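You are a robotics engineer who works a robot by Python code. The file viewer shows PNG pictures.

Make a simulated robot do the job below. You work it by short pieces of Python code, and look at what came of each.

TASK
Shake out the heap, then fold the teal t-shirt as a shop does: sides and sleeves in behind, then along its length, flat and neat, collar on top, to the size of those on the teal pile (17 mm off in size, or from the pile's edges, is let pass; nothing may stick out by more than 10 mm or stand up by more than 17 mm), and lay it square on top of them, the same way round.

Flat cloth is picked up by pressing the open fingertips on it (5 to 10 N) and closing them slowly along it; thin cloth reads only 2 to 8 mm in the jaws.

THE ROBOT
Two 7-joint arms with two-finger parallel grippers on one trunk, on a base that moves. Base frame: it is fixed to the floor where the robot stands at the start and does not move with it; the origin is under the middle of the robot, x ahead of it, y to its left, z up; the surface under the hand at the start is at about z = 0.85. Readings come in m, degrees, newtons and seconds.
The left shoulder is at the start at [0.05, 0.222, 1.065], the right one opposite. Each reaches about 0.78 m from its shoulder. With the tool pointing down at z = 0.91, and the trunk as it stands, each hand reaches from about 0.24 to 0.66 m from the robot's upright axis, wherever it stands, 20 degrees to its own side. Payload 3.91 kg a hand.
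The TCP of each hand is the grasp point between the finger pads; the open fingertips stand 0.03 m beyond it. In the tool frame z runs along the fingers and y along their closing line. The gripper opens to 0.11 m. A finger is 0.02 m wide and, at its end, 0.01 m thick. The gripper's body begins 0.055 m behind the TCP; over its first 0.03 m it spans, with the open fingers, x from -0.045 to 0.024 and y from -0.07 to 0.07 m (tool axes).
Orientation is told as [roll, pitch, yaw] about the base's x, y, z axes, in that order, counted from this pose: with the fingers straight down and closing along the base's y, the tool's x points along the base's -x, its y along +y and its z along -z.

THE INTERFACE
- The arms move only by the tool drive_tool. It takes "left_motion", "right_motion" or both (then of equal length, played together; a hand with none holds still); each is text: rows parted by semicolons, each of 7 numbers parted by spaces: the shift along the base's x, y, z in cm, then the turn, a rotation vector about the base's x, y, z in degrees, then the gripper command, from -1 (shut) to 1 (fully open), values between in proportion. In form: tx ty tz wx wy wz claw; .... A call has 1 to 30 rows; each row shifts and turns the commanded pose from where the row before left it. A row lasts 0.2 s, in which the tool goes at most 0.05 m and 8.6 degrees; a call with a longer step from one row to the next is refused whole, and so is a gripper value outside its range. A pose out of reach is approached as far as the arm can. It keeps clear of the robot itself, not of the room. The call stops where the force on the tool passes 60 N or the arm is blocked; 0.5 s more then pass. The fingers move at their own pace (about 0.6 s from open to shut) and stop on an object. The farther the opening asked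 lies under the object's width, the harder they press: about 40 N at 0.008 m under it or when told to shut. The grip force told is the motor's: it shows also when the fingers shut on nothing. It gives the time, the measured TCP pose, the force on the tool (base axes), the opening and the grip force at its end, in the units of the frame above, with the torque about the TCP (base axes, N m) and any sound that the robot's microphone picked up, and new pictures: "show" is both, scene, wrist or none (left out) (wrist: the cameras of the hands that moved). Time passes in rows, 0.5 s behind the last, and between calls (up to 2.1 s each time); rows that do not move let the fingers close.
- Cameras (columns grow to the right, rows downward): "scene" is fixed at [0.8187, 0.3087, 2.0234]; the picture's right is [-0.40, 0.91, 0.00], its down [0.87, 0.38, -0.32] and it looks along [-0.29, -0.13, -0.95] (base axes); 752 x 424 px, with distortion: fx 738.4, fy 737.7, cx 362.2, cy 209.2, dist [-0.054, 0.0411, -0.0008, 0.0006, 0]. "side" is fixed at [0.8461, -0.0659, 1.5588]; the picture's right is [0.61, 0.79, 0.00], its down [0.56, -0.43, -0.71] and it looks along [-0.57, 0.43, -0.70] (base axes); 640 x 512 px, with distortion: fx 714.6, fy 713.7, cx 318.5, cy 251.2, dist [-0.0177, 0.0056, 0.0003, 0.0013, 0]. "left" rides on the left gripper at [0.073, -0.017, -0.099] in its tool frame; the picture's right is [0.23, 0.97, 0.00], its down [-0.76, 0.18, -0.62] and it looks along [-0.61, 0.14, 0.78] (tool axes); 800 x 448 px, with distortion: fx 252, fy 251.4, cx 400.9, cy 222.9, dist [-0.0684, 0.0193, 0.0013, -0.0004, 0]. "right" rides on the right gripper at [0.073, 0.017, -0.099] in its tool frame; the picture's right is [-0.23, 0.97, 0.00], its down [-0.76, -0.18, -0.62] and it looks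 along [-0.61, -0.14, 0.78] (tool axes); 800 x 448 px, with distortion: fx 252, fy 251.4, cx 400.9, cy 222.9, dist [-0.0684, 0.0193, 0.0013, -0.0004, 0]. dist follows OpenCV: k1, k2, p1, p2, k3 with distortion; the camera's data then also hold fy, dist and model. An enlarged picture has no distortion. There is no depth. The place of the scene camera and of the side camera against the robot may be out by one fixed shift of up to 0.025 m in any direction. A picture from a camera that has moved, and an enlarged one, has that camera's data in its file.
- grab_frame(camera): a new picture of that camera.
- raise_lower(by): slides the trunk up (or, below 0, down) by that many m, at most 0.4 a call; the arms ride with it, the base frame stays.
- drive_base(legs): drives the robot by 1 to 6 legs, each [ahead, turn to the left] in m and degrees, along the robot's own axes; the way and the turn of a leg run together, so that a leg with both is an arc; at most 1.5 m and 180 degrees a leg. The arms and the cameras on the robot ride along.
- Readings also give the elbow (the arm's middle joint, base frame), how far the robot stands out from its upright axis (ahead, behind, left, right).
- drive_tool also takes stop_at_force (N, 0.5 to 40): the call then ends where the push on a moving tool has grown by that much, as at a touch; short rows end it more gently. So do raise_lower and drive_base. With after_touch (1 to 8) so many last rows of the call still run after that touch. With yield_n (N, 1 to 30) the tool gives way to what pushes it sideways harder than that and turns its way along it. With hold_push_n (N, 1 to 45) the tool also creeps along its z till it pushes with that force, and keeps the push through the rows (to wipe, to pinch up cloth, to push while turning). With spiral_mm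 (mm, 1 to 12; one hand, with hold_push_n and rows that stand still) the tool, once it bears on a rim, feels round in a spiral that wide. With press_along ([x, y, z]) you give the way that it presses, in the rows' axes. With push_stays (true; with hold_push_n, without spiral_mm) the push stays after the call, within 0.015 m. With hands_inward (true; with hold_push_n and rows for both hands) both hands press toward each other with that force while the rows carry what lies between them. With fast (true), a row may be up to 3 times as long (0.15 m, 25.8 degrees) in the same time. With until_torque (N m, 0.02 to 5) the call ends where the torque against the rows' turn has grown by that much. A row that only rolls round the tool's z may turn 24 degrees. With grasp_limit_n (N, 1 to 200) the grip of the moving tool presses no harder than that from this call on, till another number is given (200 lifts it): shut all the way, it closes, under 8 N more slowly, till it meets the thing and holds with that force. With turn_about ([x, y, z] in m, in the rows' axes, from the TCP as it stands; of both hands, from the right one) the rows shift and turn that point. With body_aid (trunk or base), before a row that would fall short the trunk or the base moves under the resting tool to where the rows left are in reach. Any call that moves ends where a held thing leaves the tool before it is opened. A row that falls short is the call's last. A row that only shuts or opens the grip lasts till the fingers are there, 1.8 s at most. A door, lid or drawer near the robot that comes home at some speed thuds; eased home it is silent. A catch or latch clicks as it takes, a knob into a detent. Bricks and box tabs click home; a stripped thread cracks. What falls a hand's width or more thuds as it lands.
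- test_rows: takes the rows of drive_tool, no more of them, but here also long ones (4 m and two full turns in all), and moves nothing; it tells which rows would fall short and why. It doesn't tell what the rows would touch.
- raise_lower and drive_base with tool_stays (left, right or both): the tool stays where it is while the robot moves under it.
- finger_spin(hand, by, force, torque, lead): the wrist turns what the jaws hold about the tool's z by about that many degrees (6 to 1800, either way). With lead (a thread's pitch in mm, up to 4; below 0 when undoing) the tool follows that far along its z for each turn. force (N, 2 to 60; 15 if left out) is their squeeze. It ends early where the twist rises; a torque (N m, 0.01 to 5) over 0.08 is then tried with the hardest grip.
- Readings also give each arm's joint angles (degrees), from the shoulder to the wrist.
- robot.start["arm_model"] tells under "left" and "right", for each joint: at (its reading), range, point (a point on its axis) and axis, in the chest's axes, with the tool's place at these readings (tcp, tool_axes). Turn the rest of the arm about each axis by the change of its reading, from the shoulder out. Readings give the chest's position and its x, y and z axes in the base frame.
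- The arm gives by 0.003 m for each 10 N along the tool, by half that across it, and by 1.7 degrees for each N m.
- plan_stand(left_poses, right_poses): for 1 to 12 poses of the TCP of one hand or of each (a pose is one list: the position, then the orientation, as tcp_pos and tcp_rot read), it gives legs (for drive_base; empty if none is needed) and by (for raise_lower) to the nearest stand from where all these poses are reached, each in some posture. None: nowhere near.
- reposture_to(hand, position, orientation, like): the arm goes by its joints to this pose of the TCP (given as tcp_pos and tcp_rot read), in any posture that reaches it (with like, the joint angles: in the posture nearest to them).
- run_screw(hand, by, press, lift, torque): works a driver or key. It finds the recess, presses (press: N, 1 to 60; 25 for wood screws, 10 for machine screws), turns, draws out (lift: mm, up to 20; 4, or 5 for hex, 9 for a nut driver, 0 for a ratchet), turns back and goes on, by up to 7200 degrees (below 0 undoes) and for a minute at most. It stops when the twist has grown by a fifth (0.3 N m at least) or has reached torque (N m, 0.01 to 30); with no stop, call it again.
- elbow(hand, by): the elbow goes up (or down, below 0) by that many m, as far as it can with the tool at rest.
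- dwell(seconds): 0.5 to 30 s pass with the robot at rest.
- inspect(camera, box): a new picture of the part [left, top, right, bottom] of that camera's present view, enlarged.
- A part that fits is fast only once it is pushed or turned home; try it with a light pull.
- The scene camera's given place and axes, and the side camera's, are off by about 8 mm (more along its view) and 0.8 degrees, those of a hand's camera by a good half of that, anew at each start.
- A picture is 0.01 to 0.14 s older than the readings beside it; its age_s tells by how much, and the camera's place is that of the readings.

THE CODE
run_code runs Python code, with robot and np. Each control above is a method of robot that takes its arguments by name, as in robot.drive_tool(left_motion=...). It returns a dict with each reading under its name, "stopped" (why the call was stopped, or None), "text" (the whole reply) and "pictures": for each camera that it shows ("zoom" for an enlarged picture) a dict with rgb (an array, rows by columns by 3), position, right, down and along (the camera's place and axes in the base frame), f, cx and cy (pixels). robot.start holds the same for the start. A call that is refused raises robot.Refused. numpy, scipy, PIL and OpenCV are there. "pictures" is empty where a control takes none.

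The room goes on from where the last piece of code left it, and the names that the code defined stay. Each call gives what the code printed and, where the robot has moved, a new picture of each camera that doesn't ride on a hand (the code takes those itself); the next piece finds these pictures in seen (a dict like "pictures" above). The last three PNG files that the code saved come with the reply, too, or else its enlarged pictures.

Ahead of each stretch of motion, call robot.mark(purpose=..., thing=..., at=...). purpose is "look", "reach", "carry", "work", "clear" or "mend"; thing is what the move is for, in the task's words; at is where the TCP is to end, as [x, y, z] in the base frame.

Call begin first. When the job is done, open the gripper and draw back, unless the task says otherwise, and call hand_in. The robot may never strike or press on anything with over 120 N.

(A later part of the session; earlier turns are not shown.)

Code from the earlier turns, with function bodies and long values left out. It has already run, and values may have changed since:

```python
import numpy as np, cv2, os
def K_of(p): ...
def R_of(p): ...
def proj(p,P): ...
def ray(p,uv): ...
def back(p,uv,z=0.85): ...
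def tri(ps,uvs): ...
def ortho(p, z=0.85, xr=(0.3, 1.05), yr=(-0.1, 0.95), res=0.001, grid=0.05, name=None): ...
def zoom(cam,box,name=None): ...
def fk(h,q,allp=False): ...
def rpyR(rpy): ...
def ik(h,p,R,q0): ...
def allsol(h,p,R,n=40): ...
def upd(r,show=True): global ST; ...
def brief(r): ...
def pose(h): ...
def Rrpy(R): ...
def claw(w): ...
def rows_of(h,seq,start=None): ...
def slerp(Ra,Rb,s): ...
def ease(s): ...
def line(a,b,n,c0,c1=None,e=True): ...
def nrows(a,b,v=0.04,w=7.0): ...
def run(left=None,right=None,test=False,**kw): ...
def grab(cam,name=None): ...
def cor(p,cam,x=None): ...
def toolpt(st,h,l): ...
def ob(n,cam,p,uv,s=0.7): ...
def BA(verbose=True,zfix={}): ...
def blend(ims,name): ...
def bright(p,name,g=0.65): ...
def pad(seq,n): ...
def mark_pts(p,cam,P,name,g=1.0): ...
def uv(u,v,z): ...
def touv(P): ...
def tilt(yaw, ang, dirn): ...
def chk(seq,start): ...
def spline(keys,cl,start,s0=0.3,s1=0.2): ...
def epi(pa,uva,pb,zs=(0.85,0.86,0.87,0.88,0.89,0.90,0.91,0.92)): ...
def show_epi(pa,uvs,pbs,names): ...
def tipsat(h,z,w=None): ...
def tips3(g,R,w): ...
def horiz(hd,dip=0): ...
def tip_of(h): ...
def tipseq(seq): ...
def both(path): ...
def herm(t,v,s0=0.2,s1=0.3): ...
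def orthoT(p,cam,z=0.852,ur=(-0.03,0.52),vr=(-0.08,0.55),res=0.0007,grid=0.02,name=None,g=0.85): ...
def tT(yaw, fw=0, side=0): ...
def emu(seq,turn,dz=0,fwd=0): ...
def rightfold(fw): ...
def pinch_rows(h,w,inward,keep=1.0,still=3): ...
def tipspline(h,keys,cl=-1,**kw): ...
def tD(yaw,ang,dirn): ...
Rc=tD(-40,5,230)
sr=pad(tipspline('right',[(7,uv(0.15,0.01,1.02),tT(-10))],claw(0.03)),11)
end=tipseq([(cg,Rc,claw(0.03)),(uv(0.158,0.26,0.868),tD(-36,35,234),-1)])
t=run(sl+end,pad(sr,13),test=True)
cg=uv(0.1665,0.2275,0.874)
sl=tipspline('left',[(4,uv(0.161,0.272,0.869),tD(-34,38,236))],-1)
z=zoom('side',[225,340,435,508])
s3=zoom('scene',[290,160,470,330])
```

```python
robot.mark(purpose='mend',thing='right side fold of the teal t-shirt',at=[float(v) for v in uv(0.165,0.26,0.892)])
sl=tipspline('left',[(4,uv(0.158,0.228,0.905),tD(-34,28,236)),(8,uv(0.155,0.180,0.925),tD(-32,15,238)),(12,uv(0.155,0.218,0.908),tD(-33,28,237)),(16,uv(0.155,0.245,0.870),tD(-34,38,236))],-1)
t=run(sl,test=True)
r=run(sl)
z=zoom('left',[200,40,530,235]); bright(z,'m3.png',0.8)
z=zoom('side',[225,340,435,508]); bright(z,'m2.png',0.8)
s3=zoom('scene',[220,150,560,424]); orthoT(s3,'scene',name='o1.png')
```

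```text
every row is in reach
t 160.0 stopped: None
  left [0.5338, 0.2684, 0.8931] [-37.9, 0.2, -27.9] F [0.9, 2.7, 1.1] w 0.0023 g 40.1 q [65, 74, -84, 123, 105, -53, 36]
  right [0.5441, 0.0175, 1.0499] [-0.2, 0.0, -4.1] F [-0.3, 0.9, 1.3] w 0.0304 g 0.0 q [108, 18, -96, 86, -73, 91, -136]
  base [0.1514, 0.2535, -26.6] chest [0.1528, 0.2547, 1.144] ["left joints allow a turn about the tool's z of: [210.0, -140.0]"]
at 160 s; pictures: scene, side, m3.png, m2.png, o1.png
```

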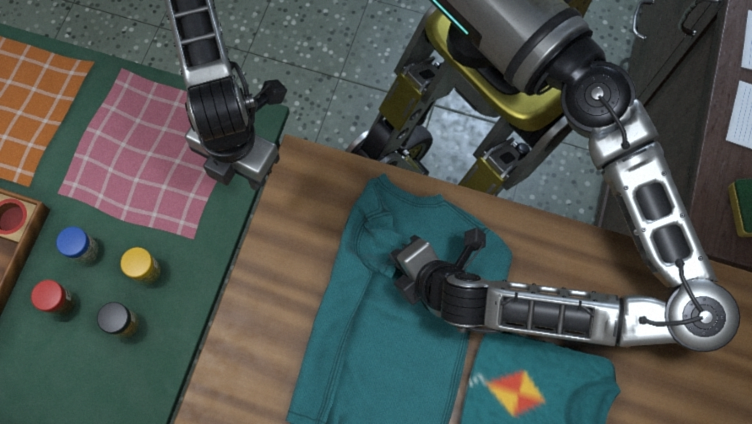

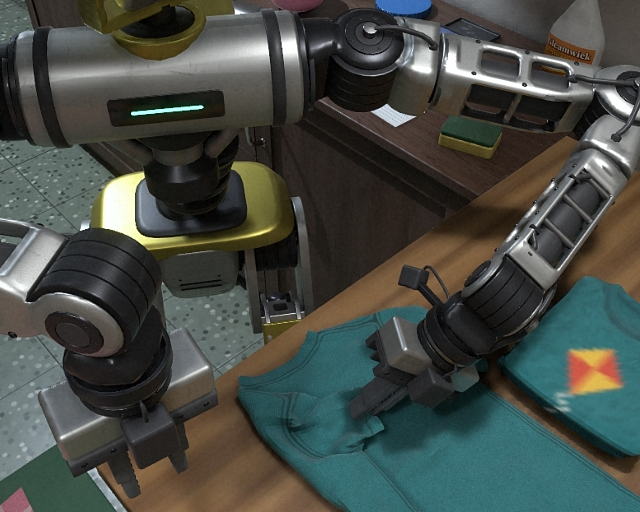

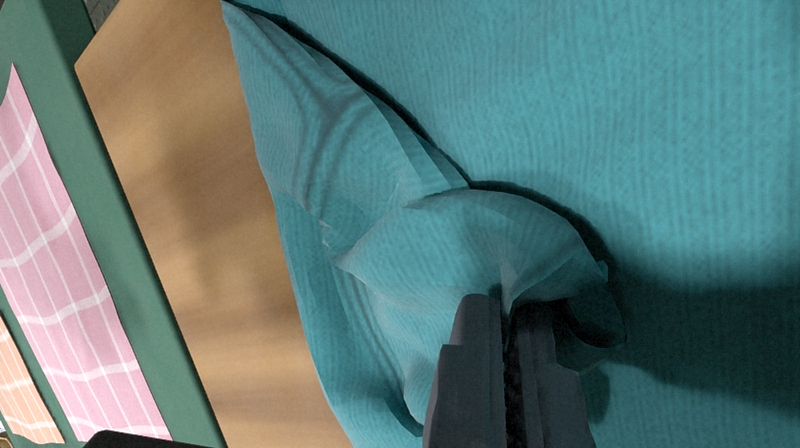

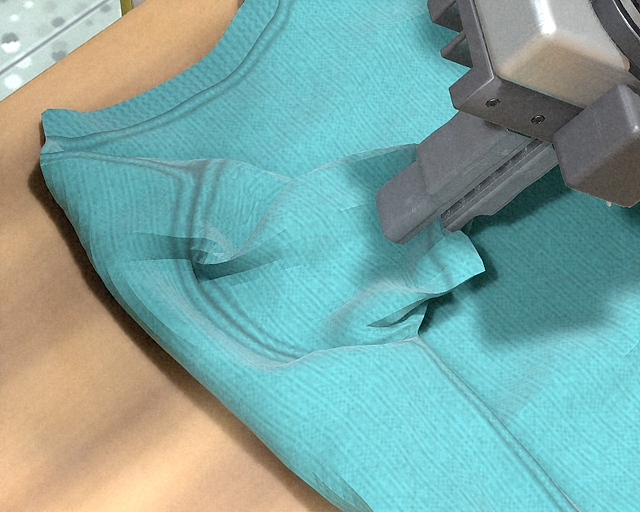

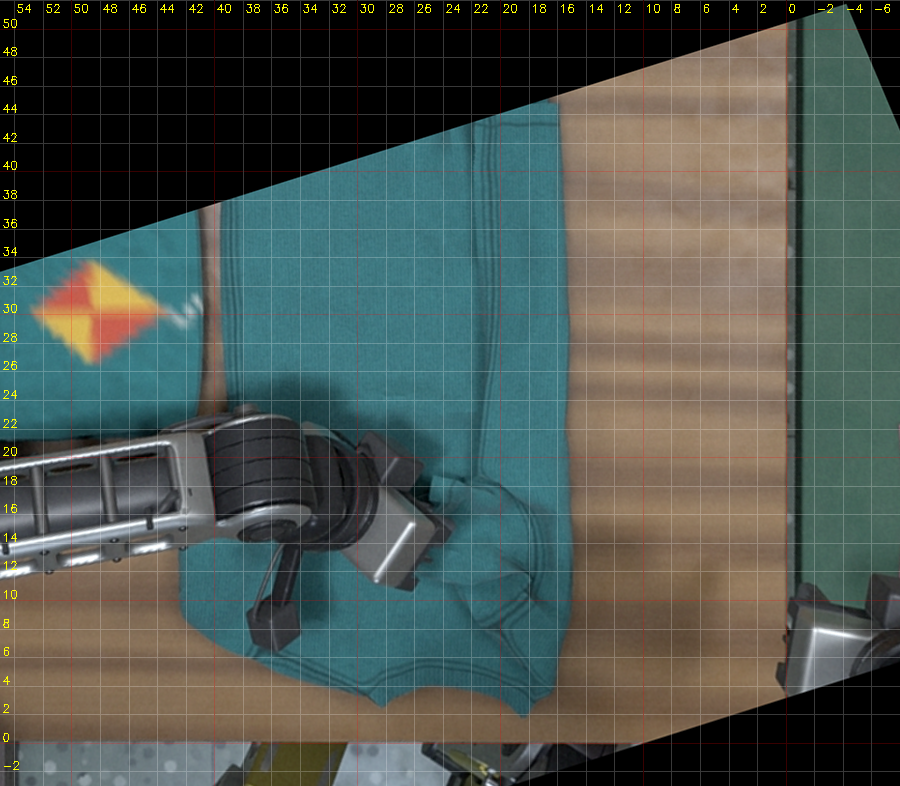

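```python
aL=pose('left')
robot.mark(purpose='clear',thing='right sleeve of the teal t-shirt',at=[float(v) for v in uv(0.17,0.30,0.94)])
r=run([(aL[0],aL[1],claw(0.014))])
robot.mark(purpose='reach',thing='left sleeve of the teal t-shirt',at=[float(v) for v in uv(0.15,0.47,0.97)])
sl=tipspline('left',[(3,uv(0.172,0.272,0.892),tD(-34,38,236)),(8,uv(0.17,0.39,0.95),tD(-45,18,250)),(13,uv(0.15,0.475,0.95),tD(-70,5,270))],([0,3,13],[claw(0.014),claw(0.014),claw(0.06)]))
print(chk(sl,aL))
t=run(sl,test=True)
r=run(sl)
pl=grab('left'); bright(pl,'l.png',0.8)
z=zoom('side',[225,290,505,508]); bright(z,'m2.png',0.8)
s3=zoom('scene',[220,150,560,424]); orthoT(s3,'scene',name='o1.png')
```

```text
t 161.0 stopped: None
  left [0.5333, 0.268, 0.8932] [-38.3, 0.5, -27.9] F [-0.5, 0.9, 0.8] w 0.0143 g 0.1 q [65, 74, -84, 123, 106, -53, 35]
  right [0.5441, 0.0176, 1.0499] [-0.2, 0.0, -4.0] F [-0.4, 1.0, 1.4] w 0.0304 g 0.0 q [108, 18, -96, 86, -73, 91, -136]
  base [0.1514, 0.2535, -26.6] chest [0.1528, 0.2547, 1.144] ["left joints allow a turn about the tool's z of: [210.0, -140.0]"]
(13, np.float64(0.0304), np.float64(5.71))
left hand would fall short: row 13 (row 13: joint 4 at its end (1 is at the shoulder); short by 0.008 m and 6.0 degrees; the last pose is in reach with the trunk moved by -0.05 m; with body_aid the robot looks for a place from which the rows are in reach)
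t 164.0 stopped: None
  left [0.5008, 0.4772, 0.9804] [-4.5, -6.0, -59.2] F [0.4, 2.3, -0.6] w 0.0602 g 0.1 q [77, 116, -74, 144, 102, -83, -5]
  right [0.5441, 0.0175, 1.0499] [-0.2, 0.0, -4.0] F [-1.1, 1.4, 1.2] w 0.0304 g 0.0 q [108, 18, -96, 86, -73, 91, -136]
  base [0.1514, 0.2535, -26.6] chest [0.1528, 0.2547, 1.1442] ['left hand out of reach, approached as far as the arm can: row 13 (row 13: joint 4 at its end (1 is at the shoulder); short by 0.008 m and 6.0 degrees)', "left joints allow a turn about the tool's z of: [170.0, -180.0]"]
at 164 s; pictures: scene, side, l.png, m2.png, o1.png
```

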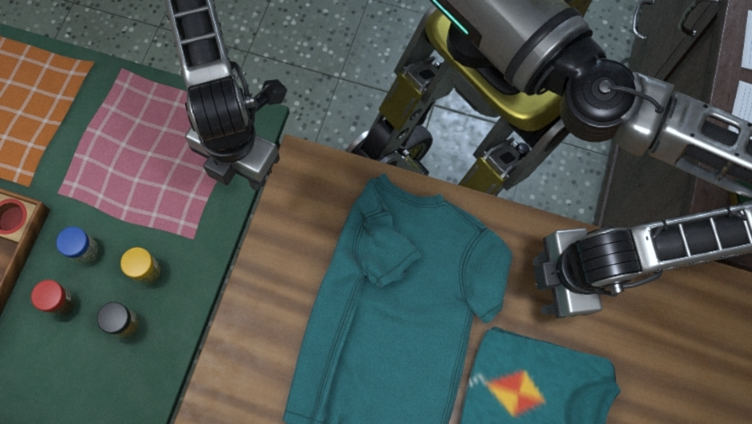

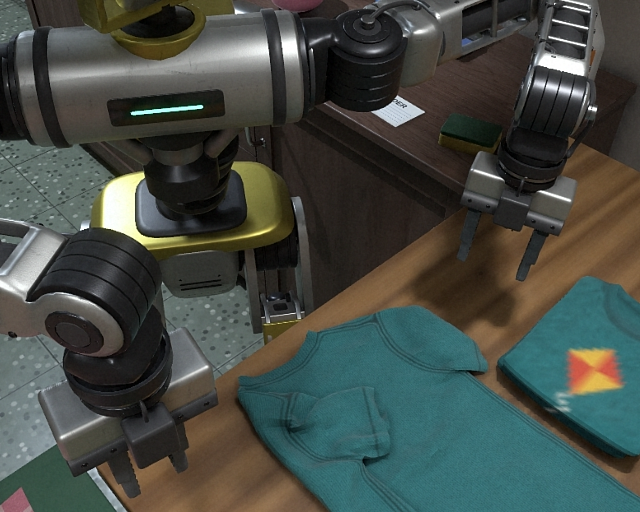

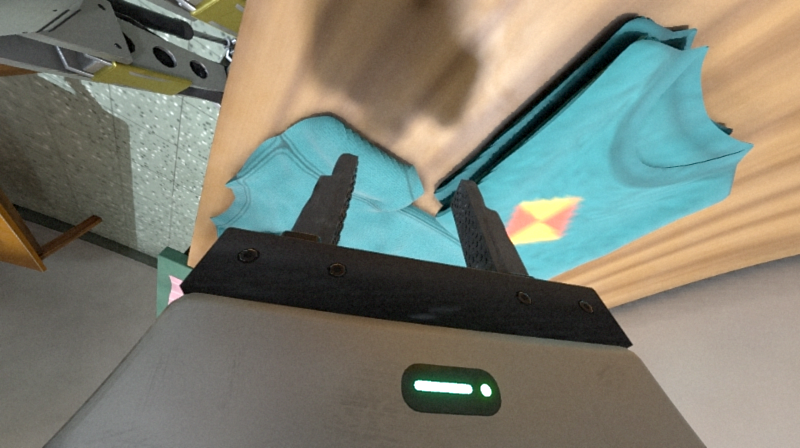

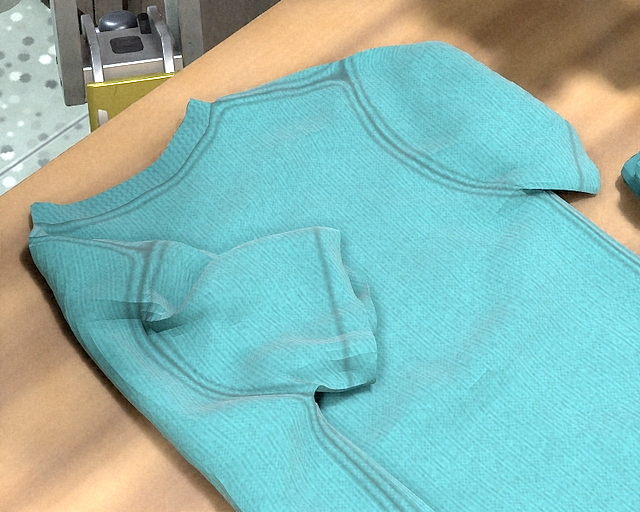

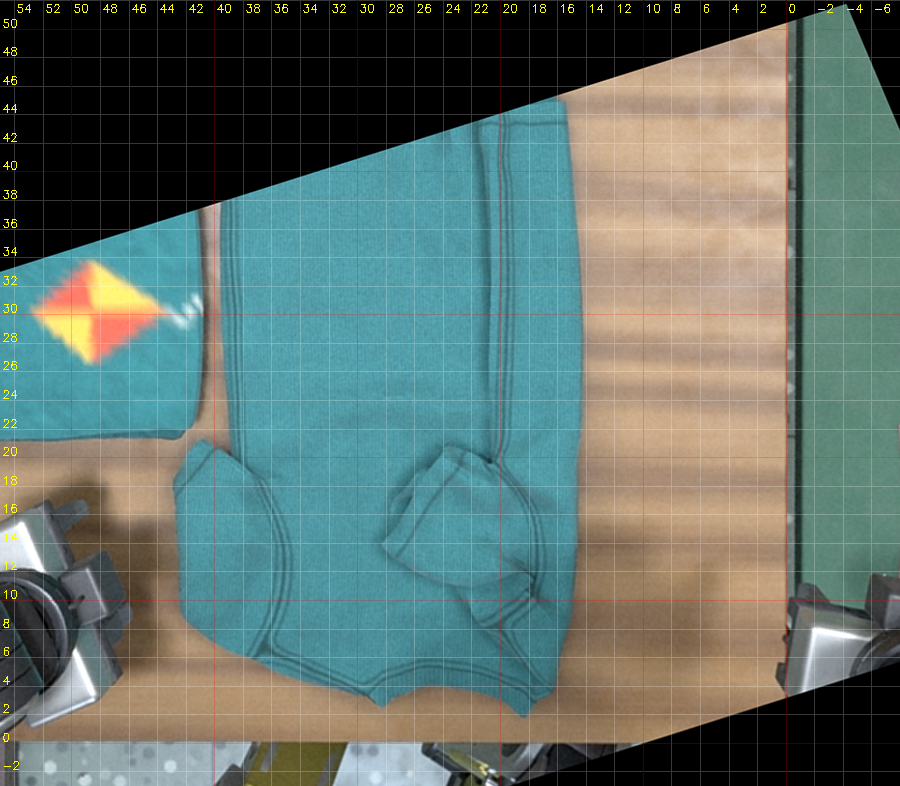

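```python
l1=zoom('left',[230,95,460,230]); bright(l1,'l.png',0.8)
s1=zoom('side',[370,290,510,400]); bright(s1,'s1.png',0.85)
s3=zoom('scene',[440,215,540,335]); bright(s3,'s3.png',0.85)
```

```text
at 164 s; pictures: l.png, s1.png, s3.png
```

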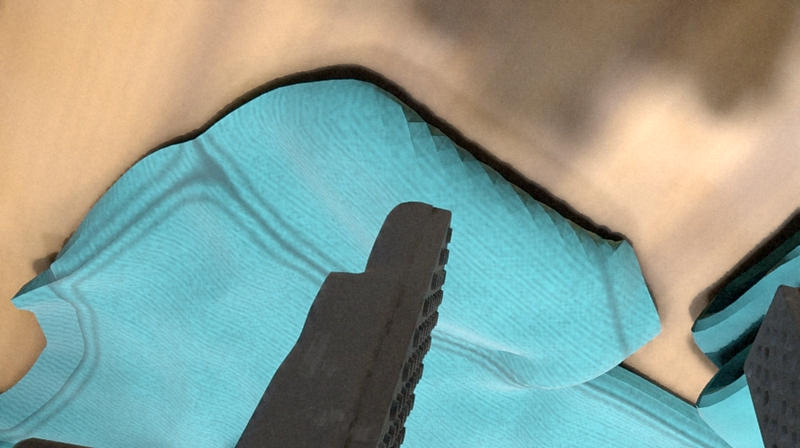

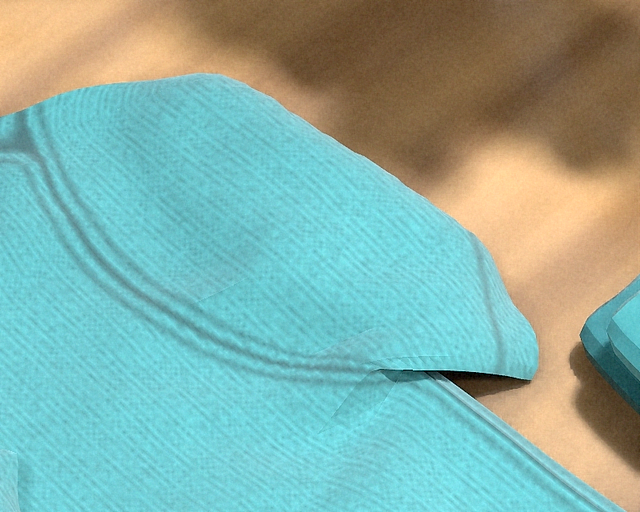

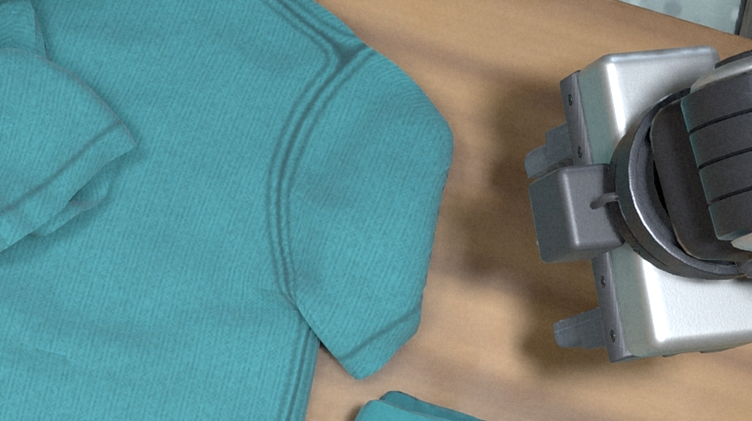

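```python
def leftfold(fw,roll):
    L=[];Rr=[]
    Rr.append((uv(0.444,0.386,0.92),tT(0,fw),0)); L.append((uv(0.135,0.42,0.92),tT(0),0))
    Rr.append((uv(0.444,0.386,0.85),tT(0,fw),0)); L.append((uv(0.135,0.42,0.85),tT(0),0))
    for s in np.linspace(0,1,7)[1:]:
        Rr.append((uv(0.444,0.386-0.115*s,0.858+0.045*np.sin(np.pi*s)),tT(0,fw,35*s),0))
        L.append((uv(0.135,0.42-0.185*s,0.865+0.07*np.sin(np.pi*s)),tT(0,0,roll*s),0))
    return tipseq(L),tipseq(Rr)
for turn,fw,roll in((15,20,0),(20,15,0),(20,15,15),(20,15,25),(25,10,0),(25,10,15),(30,5,0),(12,25,25)):
    L,Rr=leftfold(fw,roll)
    print(turn,fw,roll,end=' ')
    run(emu(L,turn+33),emu(Rr,turn+33),test=True)
```

```text
15 20 0 left hand would fall short: row 1 (row 1: joint 4 at its end (1 is at the shoulder); short by 0.353 m and 19.0 degrees; another posture of the arm reaches the last pose; with body_aid the robot looks for a place from which the rows are in reach)
20 15 0 left hand would fall short: row 1 (row 1: joint 4 at its end (1 is at the shoulder); short by 0.384 m and 15.0 degrees; another posture of the arm reaches the last pose; with body_aid the robot looks for a place from which the rows are in reach)
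20 15 15 left hand would fall short: row 1, 8 (row 1: joint 4 at its end (1 is at the shoulder); short by 0.384 m and 15.0 degrees; no clear posture reaches the last pose from here; it does with the tool turned by [-10.0, 11.0, 0.0] degrees about the base axes; with body_aid the robot looks for a place from which the rows are in reach)
20 15 25 left hand would fall short: row 1, 7, 8 (row 1: joint 4 at its end (1 is at the shoulder); short by 0.384 m and 15.0 degrees; no clear posture reaches the last pose from here; it does with the tool turned by [-21.0, 22.0, 0.0] degrees about the base axes; with body_aid the robot looks for a place from which the rows are in reach)
25 10 0 left hand would fall short: row 1 (row 1: joint 4 at its end (1 is at the shoulder); short by 0.414 m and 10.0 degrees; another posture of the arm reaches the last pose; with body_aid the robot looks for a place from which the rows are in reach)
25 10 15 left hand would fall short: row 1, 7, 8 (row 1: joint 4 at its end (1 is at the shoulder); short by 0.414 m and 10.0 degrees; no clear posture reaches the last pose from here; it does with the tool turned by [-9.0, 12.0, 0.0] degrees about the base axes; with body_aid the robot looks for a place from which the rows are in reach)
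30 5 0 left hand would fall short: row 1, 2, 8 (row 1: joint 4 at its end (1 is at the shoulder); short by 0.442 m and 8.0 degrees; no clear posture reaches the last pose from here; it does with the tool turned by [-8.0, 13.0, 0.0] degrees about the base axes; with body_aid the robot looks for a place from which the rows are in reach)
12 25 25 left hand would fall short: row 1, 8 (row 1: joint 4 at its end (1 is at the shoulder); short by 0.335 m and 22.0 degrees; no clear posture reaches the last pose from here; it does with the tool turned by [-12.0, 9.0, 0.0] degrees about the base axes; with body_aid the robot looks for a place from which the rows are in reach)
at 164 s; pictures: scene, side
```

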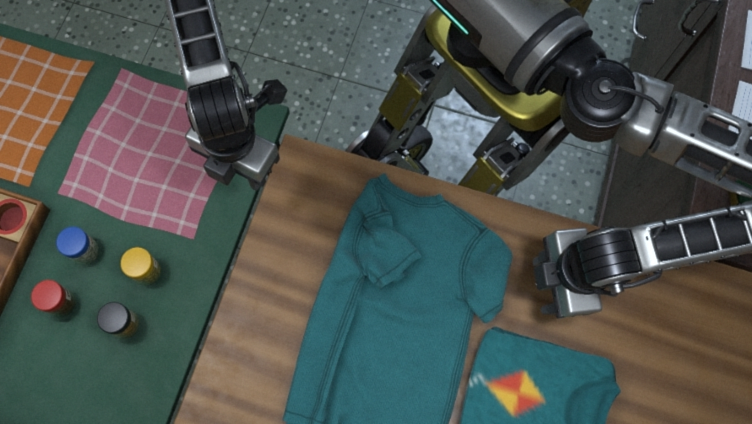

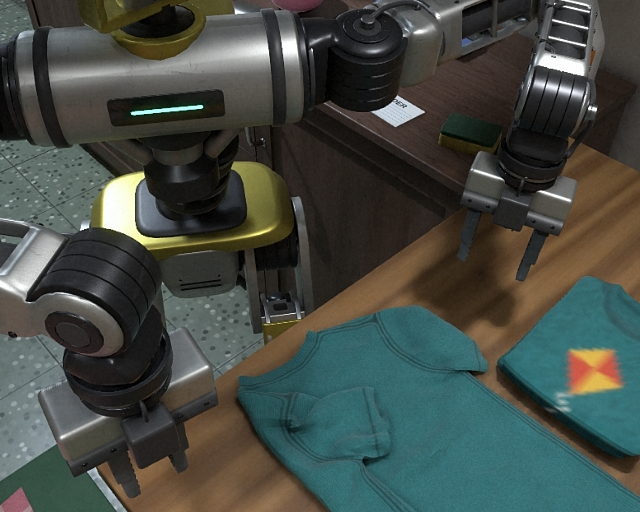

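```python
robot.mark(purpose='reach',thing='left hem corner and left sleeve of the teal t-shirt',at=[float(v) for v in uv(0.436,0.386,0.885)])
r=upd(robot.drive_base(legs=[[0,52.6]],tool_stays='both'))
RRp=tT(0,15); RLp=tT(0)
sr=tipspline('right',[(8,uv(0.33,0.22,0.985),tT(-4,10)),(15,uv(0.440,0.386,0.895),RRp)],([0,15],[claw(0.03),claw(0.024)]))
sl=tipspline('left',[(15,uv(0.135,0.420,0.90),RLp)],([0,15],[claw(0.06),claw(0.036)]))
print(chk(sl,pose('left')),chk(sr,pose('right')))
t=run(sl,sr,test=True)
if 'every row' in t['text']:
    r=run(sl,sr)
    l1=zoom('left',[250,30,570,220]); r1=zoom('right',[250,40,570,220])
    orthoT(r1,'right',ur=(0.37,0.50),vr=(0.31,0.46),res=0.00025,grid=0.01,name='o1.png')
    orthoT(l1,'left',z=0.857,ur=(0.05,0.22),vr=(0.33,0.49),res=0.0003,grid=0.01,name='o2.png')
```

```text
t 172.1 stopped: None
  left [0.5019, 0.4755, 0.98] [-4.8, -5.8, -59.3] F [-2.9, 2.1, 0.5] w 0.0602 g 0.1 q [83, 26, -77, 100, 92, -96, -11]
  right [0.5433, 0.0163, 1.0498] [-0.2, -0.1, -3.9] F [0.7, 1.8, -0.1] w 0.0304 g 0.0 q [121, 100, -95, 132, -76, 113, -116]
  base [0.153, 0.2551, 25.5] chest [0.1528, 0.2547, 1.143] []
(15, np.float64(0.0067), np.float64(4.4)) (15, np.float64(0.0425), np.float64(1.44))
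every row is in reach
t 175.4 stopped: None
  left [0.4864, 0.4236, 0.9303] [0.1, -0.1, 6.1] F [-2.3, 0.3, 1.1] w 0.0372 g 0.0 q [79, 17, -83, 105, 81, -96, 67]
  right [0.7851, 0.4216, 0.9232] [-0.1, -14.8, 6.0] F [-1.2, -2.3, 0.8] w 0.0244 g 0.0 q [91, 9, -102, 43, -93, 74, -124]
  base [0.153, 0.2551, 25.5] chest [0.1529, 0.2547, 1.1432] ["left joints allow a turn about the tool's z of: [240.0, -110.0]", "right joints allow a turn about the tool's z of: [290.0, -40.0]"]
at 175 s; pictures: scene, side, o1.png, o2.png
```

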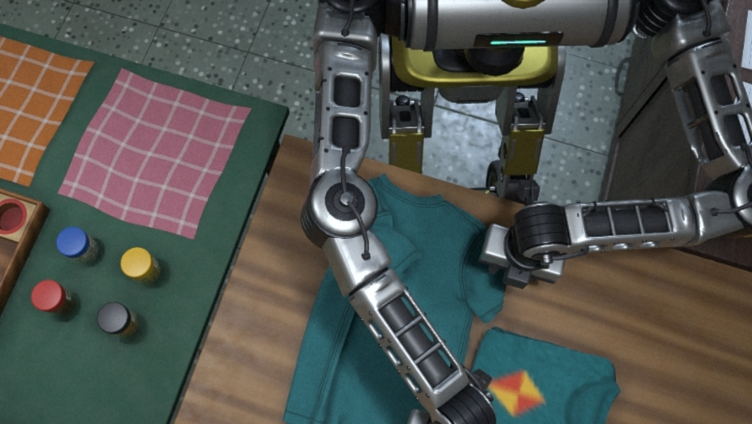

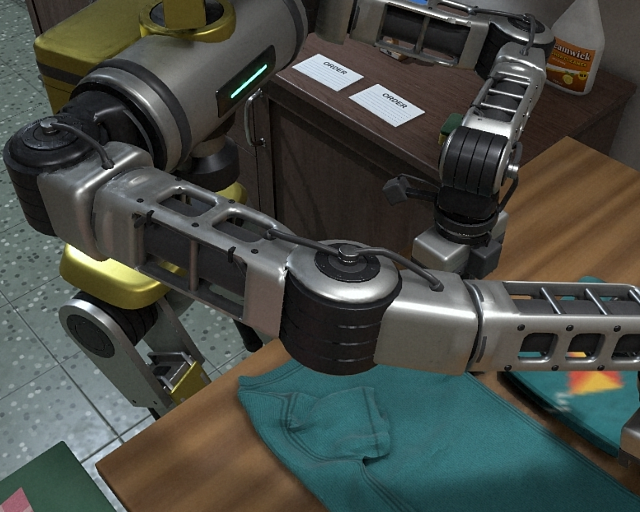

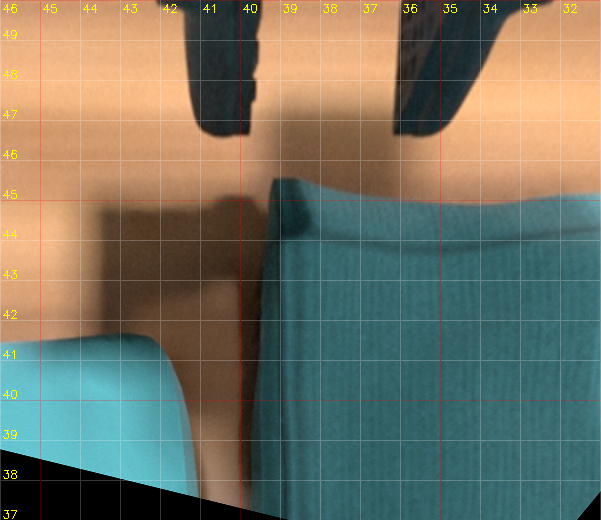

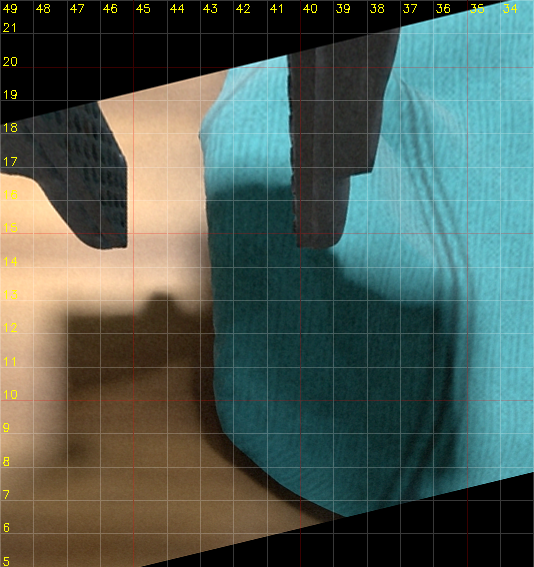

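```python
WL,WR=0.028,0.025
cL=uv(0.128,0.416,0.860); cR=uv(0.444,0.3835,0.859)
r=run(tipspline('left',[(4,cL,RLp)],claw(WL)),tipspline('right',[(4,cR,RRp)],claw(WR)))
sl=pinch_rows('left',WL,-RLp[:,1]); sr=pinch_rows('right',WR,-RRp[:,1])
r=run(sl,sr,hold_push_n=7)
print(touv(tip_of('left')),touv(tip_of('right')))
l1=zoom('left',[290,70,530,215]); r1=zoom('right',[280,70,520,215]); bright(l1,'l.png',0.8); bright(r1,'r.png',0.8)
```

```text
t 176.7 stopped: None
  left [0.4799, 0.4186, 0.8894] [0.1, -0.1, 6.1] F [-1.6, 2.3, 0.7] w 0.0282 g 0.0 q [75, 17, -86, 105, 76, -93, 67]
  right [0.7904, 0.4185, 0.8887] [0.0, -15.3, 6.0] F [0.2, 0.6, 2.0] w 0.0244 g 0.0 q [87, 8, -103, 40, -94, 70, -125]
  base [0.153, 0.2551, 25.5] chest [0.1528, 0.2546, 1.1432] ["left joints allow a turn about the tool's z of: [240.0, -110.0]", "right joints allow a turn about the tool's z of: [290.0, -40.0]"]
t 178.4 stopped: None
  left [0.4806, 0.4085, 0.8841] [-0.3, -0.2, 6.1] F [-2.3, 4.6, 5.6] w 0.0032 g 39.9 q [74, 16, -87, 104, 75, -92, 68]
  right [0.7923, 0.4096, 0.8837] [0.2, -15.5, 6.0] F [-1.6, 1.7, 4.2] w 0.0021 g 40.1 q [87, 10, -103, 42, -94, 69, -125]
  base [0.153, 0.2551, 25.5] chest [0.152, 0.2547, 1.1433] ["left joints allow a turn about the tool's z of: [240.0, -110.0]", "right joints allow a turn about the tool's z of: [300.0, -40.0]"]
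[0.128 0.405 0.854] [0.446 0.374 0.855]
at 178 s; pictures: scene, side, l.png, r.png
```

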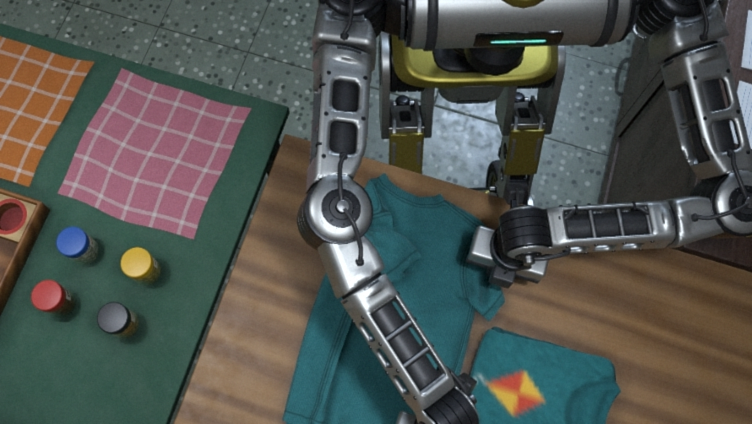

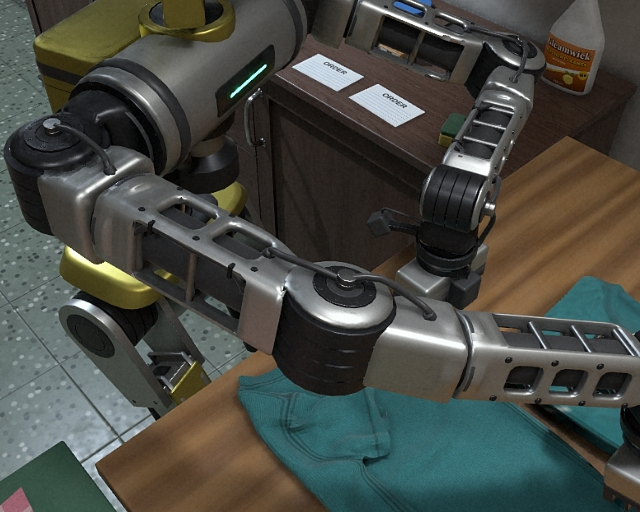

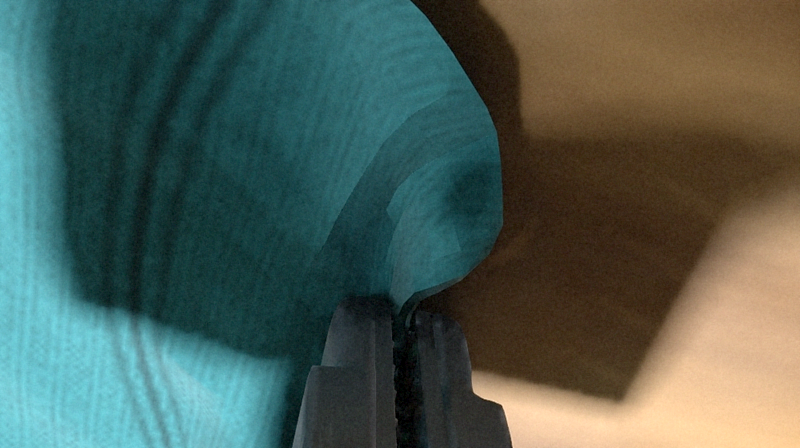

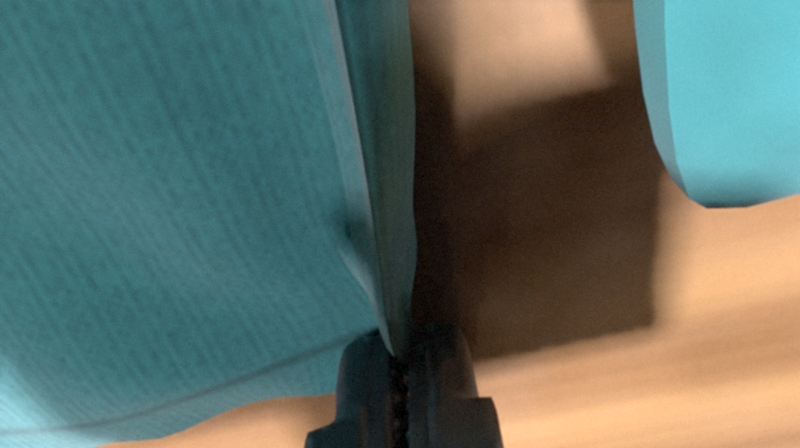

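```python
robot.mark(purpose='work',thing='left side and sleeve of the teal t-shirt (fold in)',at=[float(v) for v in uv(0.438,0.272,0.888)])
sr=tipspline('right',[(3,uv(0.446,0.368,0.873),tT(0,15,2)),(6,uv(0.446,0.352,0.887),tT(0,15,8)),(10,uv(0.446,0.328,0.892),tT(0,15,18)),(14,uv(0.446,0.304,0.884),tT(0,15,28)),(18,uv(0.446,0.289,0.867),tT(0,15,36))])
sl=tipspline('left',[(3,uv(0.128,0.398,0.882),tT(0)),(6,uv(0.128,0.368,0.912),tT(0)),(10,uv(0.128,0.322,0.926),tT(0)),(14,uv(0.128,0.277,0.912),tT(0,0,2)),(18,uv(0.128,0.248,0.876),tT(0,0,5))])
print(chk(sl,pose('left')),chk(sr,pose('right')))
t=run(sl,sr,test=True)
if 'every row' in t['text']:
    r=run(sl,sr)
    s3=zoom('scene',[220,150,560,424]); orthoT(s3,'scene',name='o1.png')
    pl=grab('left'); bright(pl,'l.png',0.8); pr=grab('right'); bright(pr,'r.png',0.8)
```

```text
(18, np.float64(0.0158), np.float64(0.75)) (18, np.float64(0.0085), np.float64(2.5))
every row is in reach
t 182.5 stopped: None
  left [0.4984, 0.249, 0.9036] [5.0, 0.0, 5.7] F [-2.7, 2.4, 0.3] w 0.0032 g 40.0 q [79, -17, -90, 82, 78, -97, 78]
  right [0.8049, 0.307, 0.8877] [36.6, -11.9, -2.7] F [1.4, 1.8, 3.1] w 0.002 g 40.6 q [76, 46, -88, 71, -78, 45, -139]
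  base [0.153, 0.2551, 25.5] chest [0.1528, 0.2548, 1.1421] ["left joints allow a turn about the tool's z of: [250.0, -100.0]", "right joints allow a turn about the tool's z of: [340.0, -30.0]"]
at 183 s; pictures: scene, side, o1.png, l.png, r.png
```

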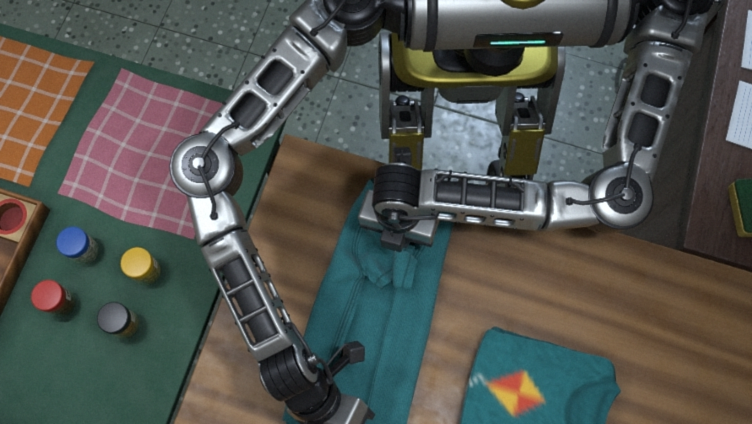

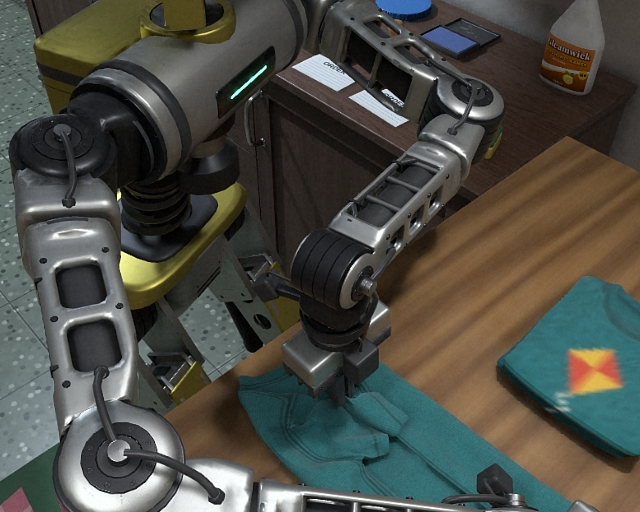

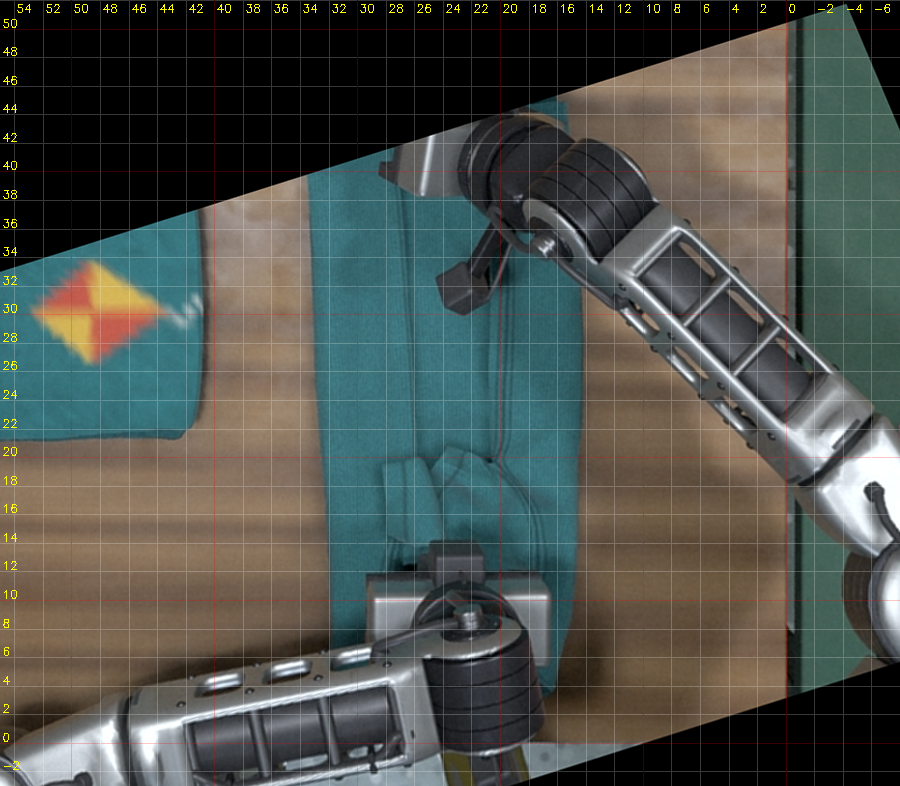

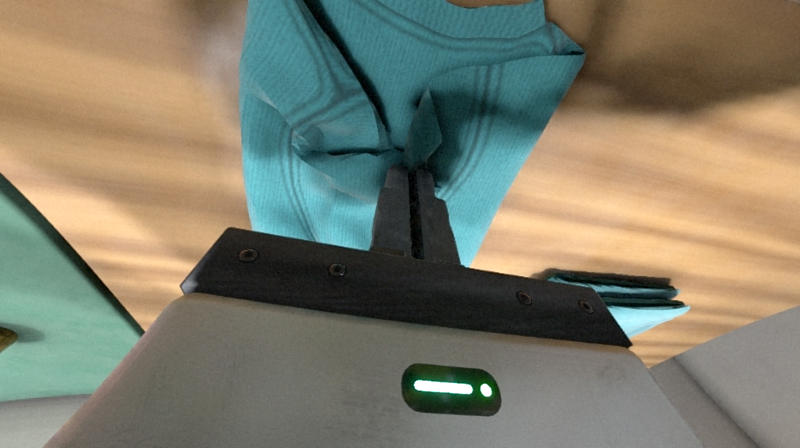

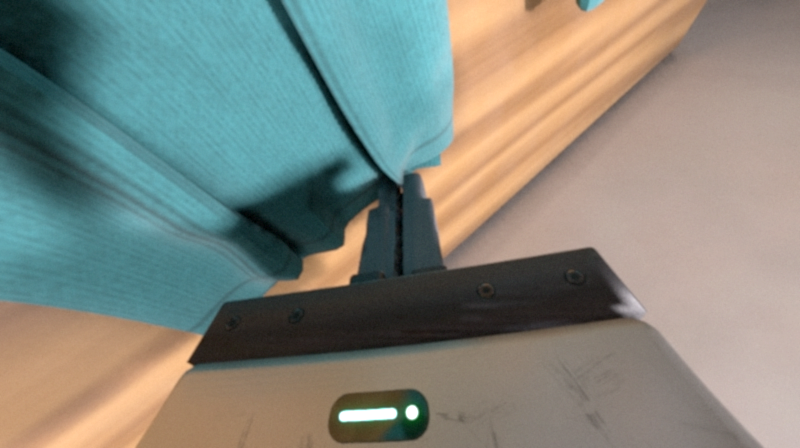

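```python
sr=tipspline('right',[(4,uv(0.446,0.274,0.864),tT(0,15,38))])
sl=tipspline('left',[(4,uv(0.128,0.248,0.870),tT(0,0,5))])
for s in(sl,sr): s.append((s[-1][0],s[-1][1],claw(0.013)))
r=run(sl,sr)
robot.mark(purpose='clear',thing='left side of the teal t-shirt',at=[float(v) for v in uv(0.13,0.38,1.02)])
sr=tipspline('right',[(3,uv(0.443,0.252,0.892),tT(0,15,38)),(11,uv(0.37,0.09,0.99),tT(0,18,8))],([0,3,11],[claw(0.013),claw(0.013),claw(0.03)]))
sl=tipspline('left',[(3,uv(0.128,0.244,0.912),tT(0,0,3)),(11,uv(0.14,0.40,0.99),tT(-10,0,0))],([0,3,11],[claw(0.013),claw(0.013),claw(0.03)]))
print(chk(sl,pose('left')),chk(sr,pose('right')))
t=run(sl,sr,test=True)
if 'every row' in t['text']:
    r=run(sl,sr)
    s3=zoom('scene',[220,150,560,424]); orthoT(s3,'scene',name='o1.png')
    s1=zoom('side',[225,320,465,512]); bright(s1,'s1.png',0.85)
    pl=grab('left'); pr=grab('right'); bright(pr,'r.png',0.8)
```

```text
t 188.6 stopped: None
  left [0.4975, 0.2488, 0.8995] [5.2, 0.1, 6.1] F [-3.0, 1.8, 2.6] w 0.0133 g 0.0 q [78, -17, -90, 81, 77, -97, 78]
  right [0.8047, 0.293, 0.8871] [39.1, -11.8, -3.3] F [0.8, -0.4, 1.1] w 0.013 g 0.0 q [74, 49, -86, 72, -76, 44, -143]
  base [0.153, 0.2551, 25.5] chest [0.1528, 0.2547, 1.1421] ["left joints allow a turn about the tool's z of: [250.0, -100.0]", "right joints allow a turn about the tool's z of: [350.0, -30.0]"]
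(11, np.float64(0.0301), np.float64(1.3)) (11, np.float64(0.0325), np.float64(3.77))
every row is in reach
t 191.6 stopped: None
  left [0.4938, 0.4047, 1.0201] [0.1, 0.2, -3.9] F [-1.7, -0.4, -1.1] w 0.0282 g 0.1 q [92, 13, -79, 100, 94, -101, 59]
  right [0.746, 0.1154, 1.0176] [8.5, -17.8, 3.5] F [0.2, 0.6, -0.5] w 0.0309 g 0.0 q [97, 74, -89, 102, -94, 80, -131]
  base [0.153, 0.2551, 25.5] chest [0.1528, 0.2547, 1.1426] ["left joints allow a turn about the tool's z of: [230.0, -110.0]", "right joints allow a turn about the tool's z of: [300.0, -40.0]"]
at 192 s; pictures: scene, side, o1.png, s1.png, r.png
```

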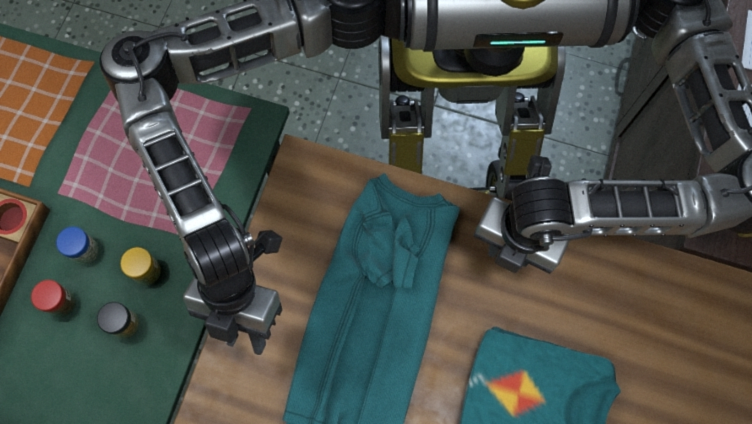

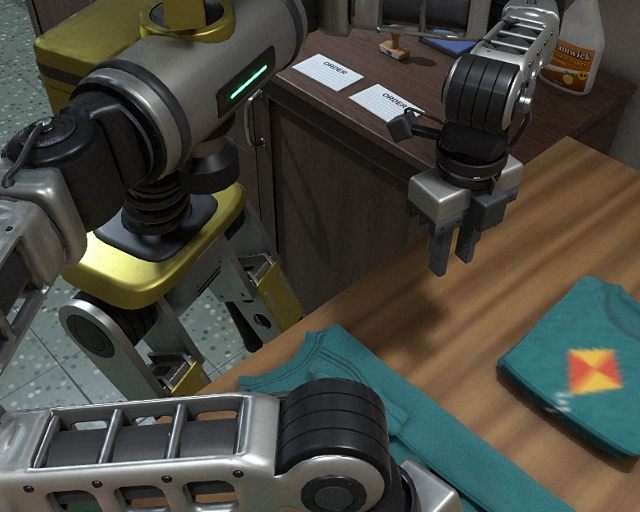

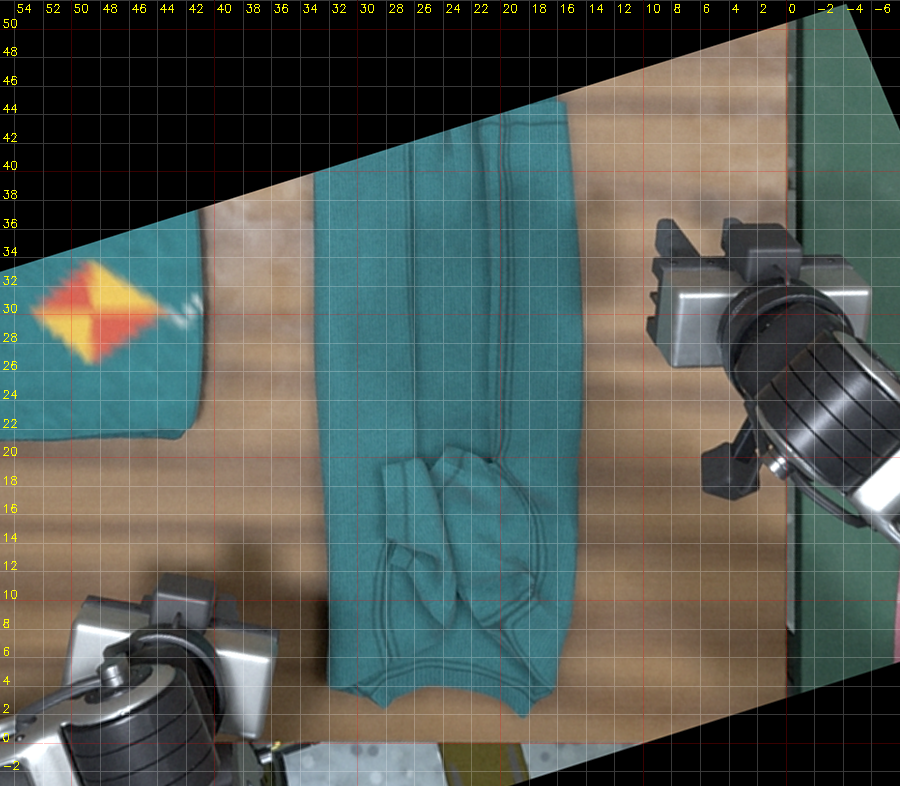

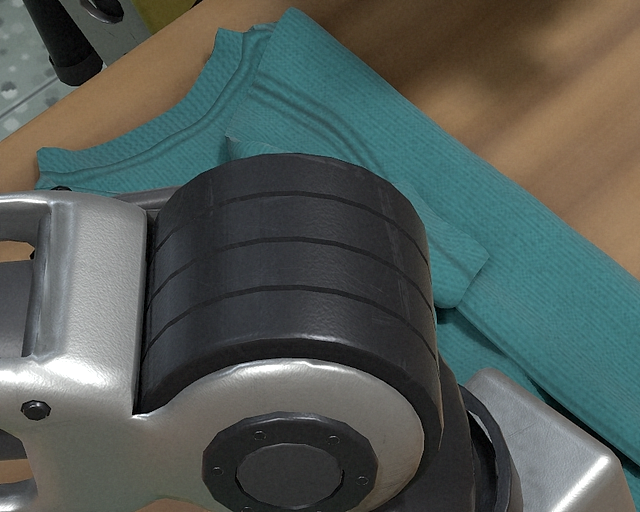

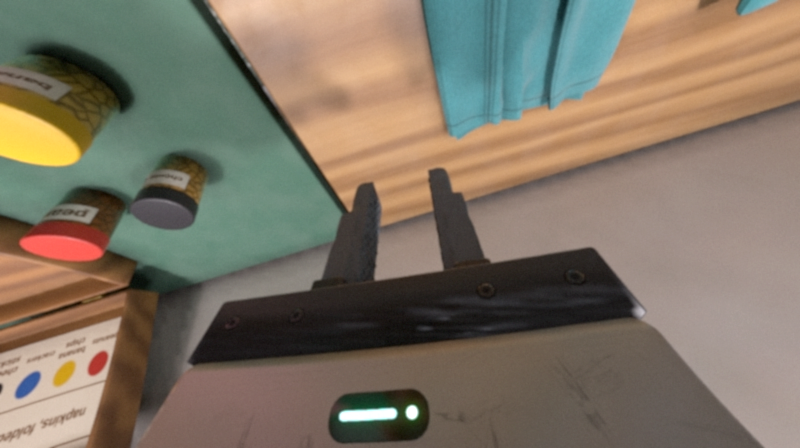

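```python
s3=zoom('scene',[320,170,470,300]); bright(s3,'s3.png',0.85)
print(proj(cor(pl,'left'),[uv(0.03,0.32,0.86),uv(0.03,0.15,0.86),uv(0.3,0.15,0.86),uv(0.3,0.33,0.86)]))
l1=zoom('left',[100,0,400,200]); bright(l1,'l.png',0.85)
r1=zoom('right',[410,0,650,150]); bright(r1,'r.png',0.85)
```

```text
[[309.705 -33.242]
 [ 62.446 -64.331]
 [218.813 227.674]
 [346.315 234.045]]
at 192 s; pictures: s3.png, l.png, r.png
```

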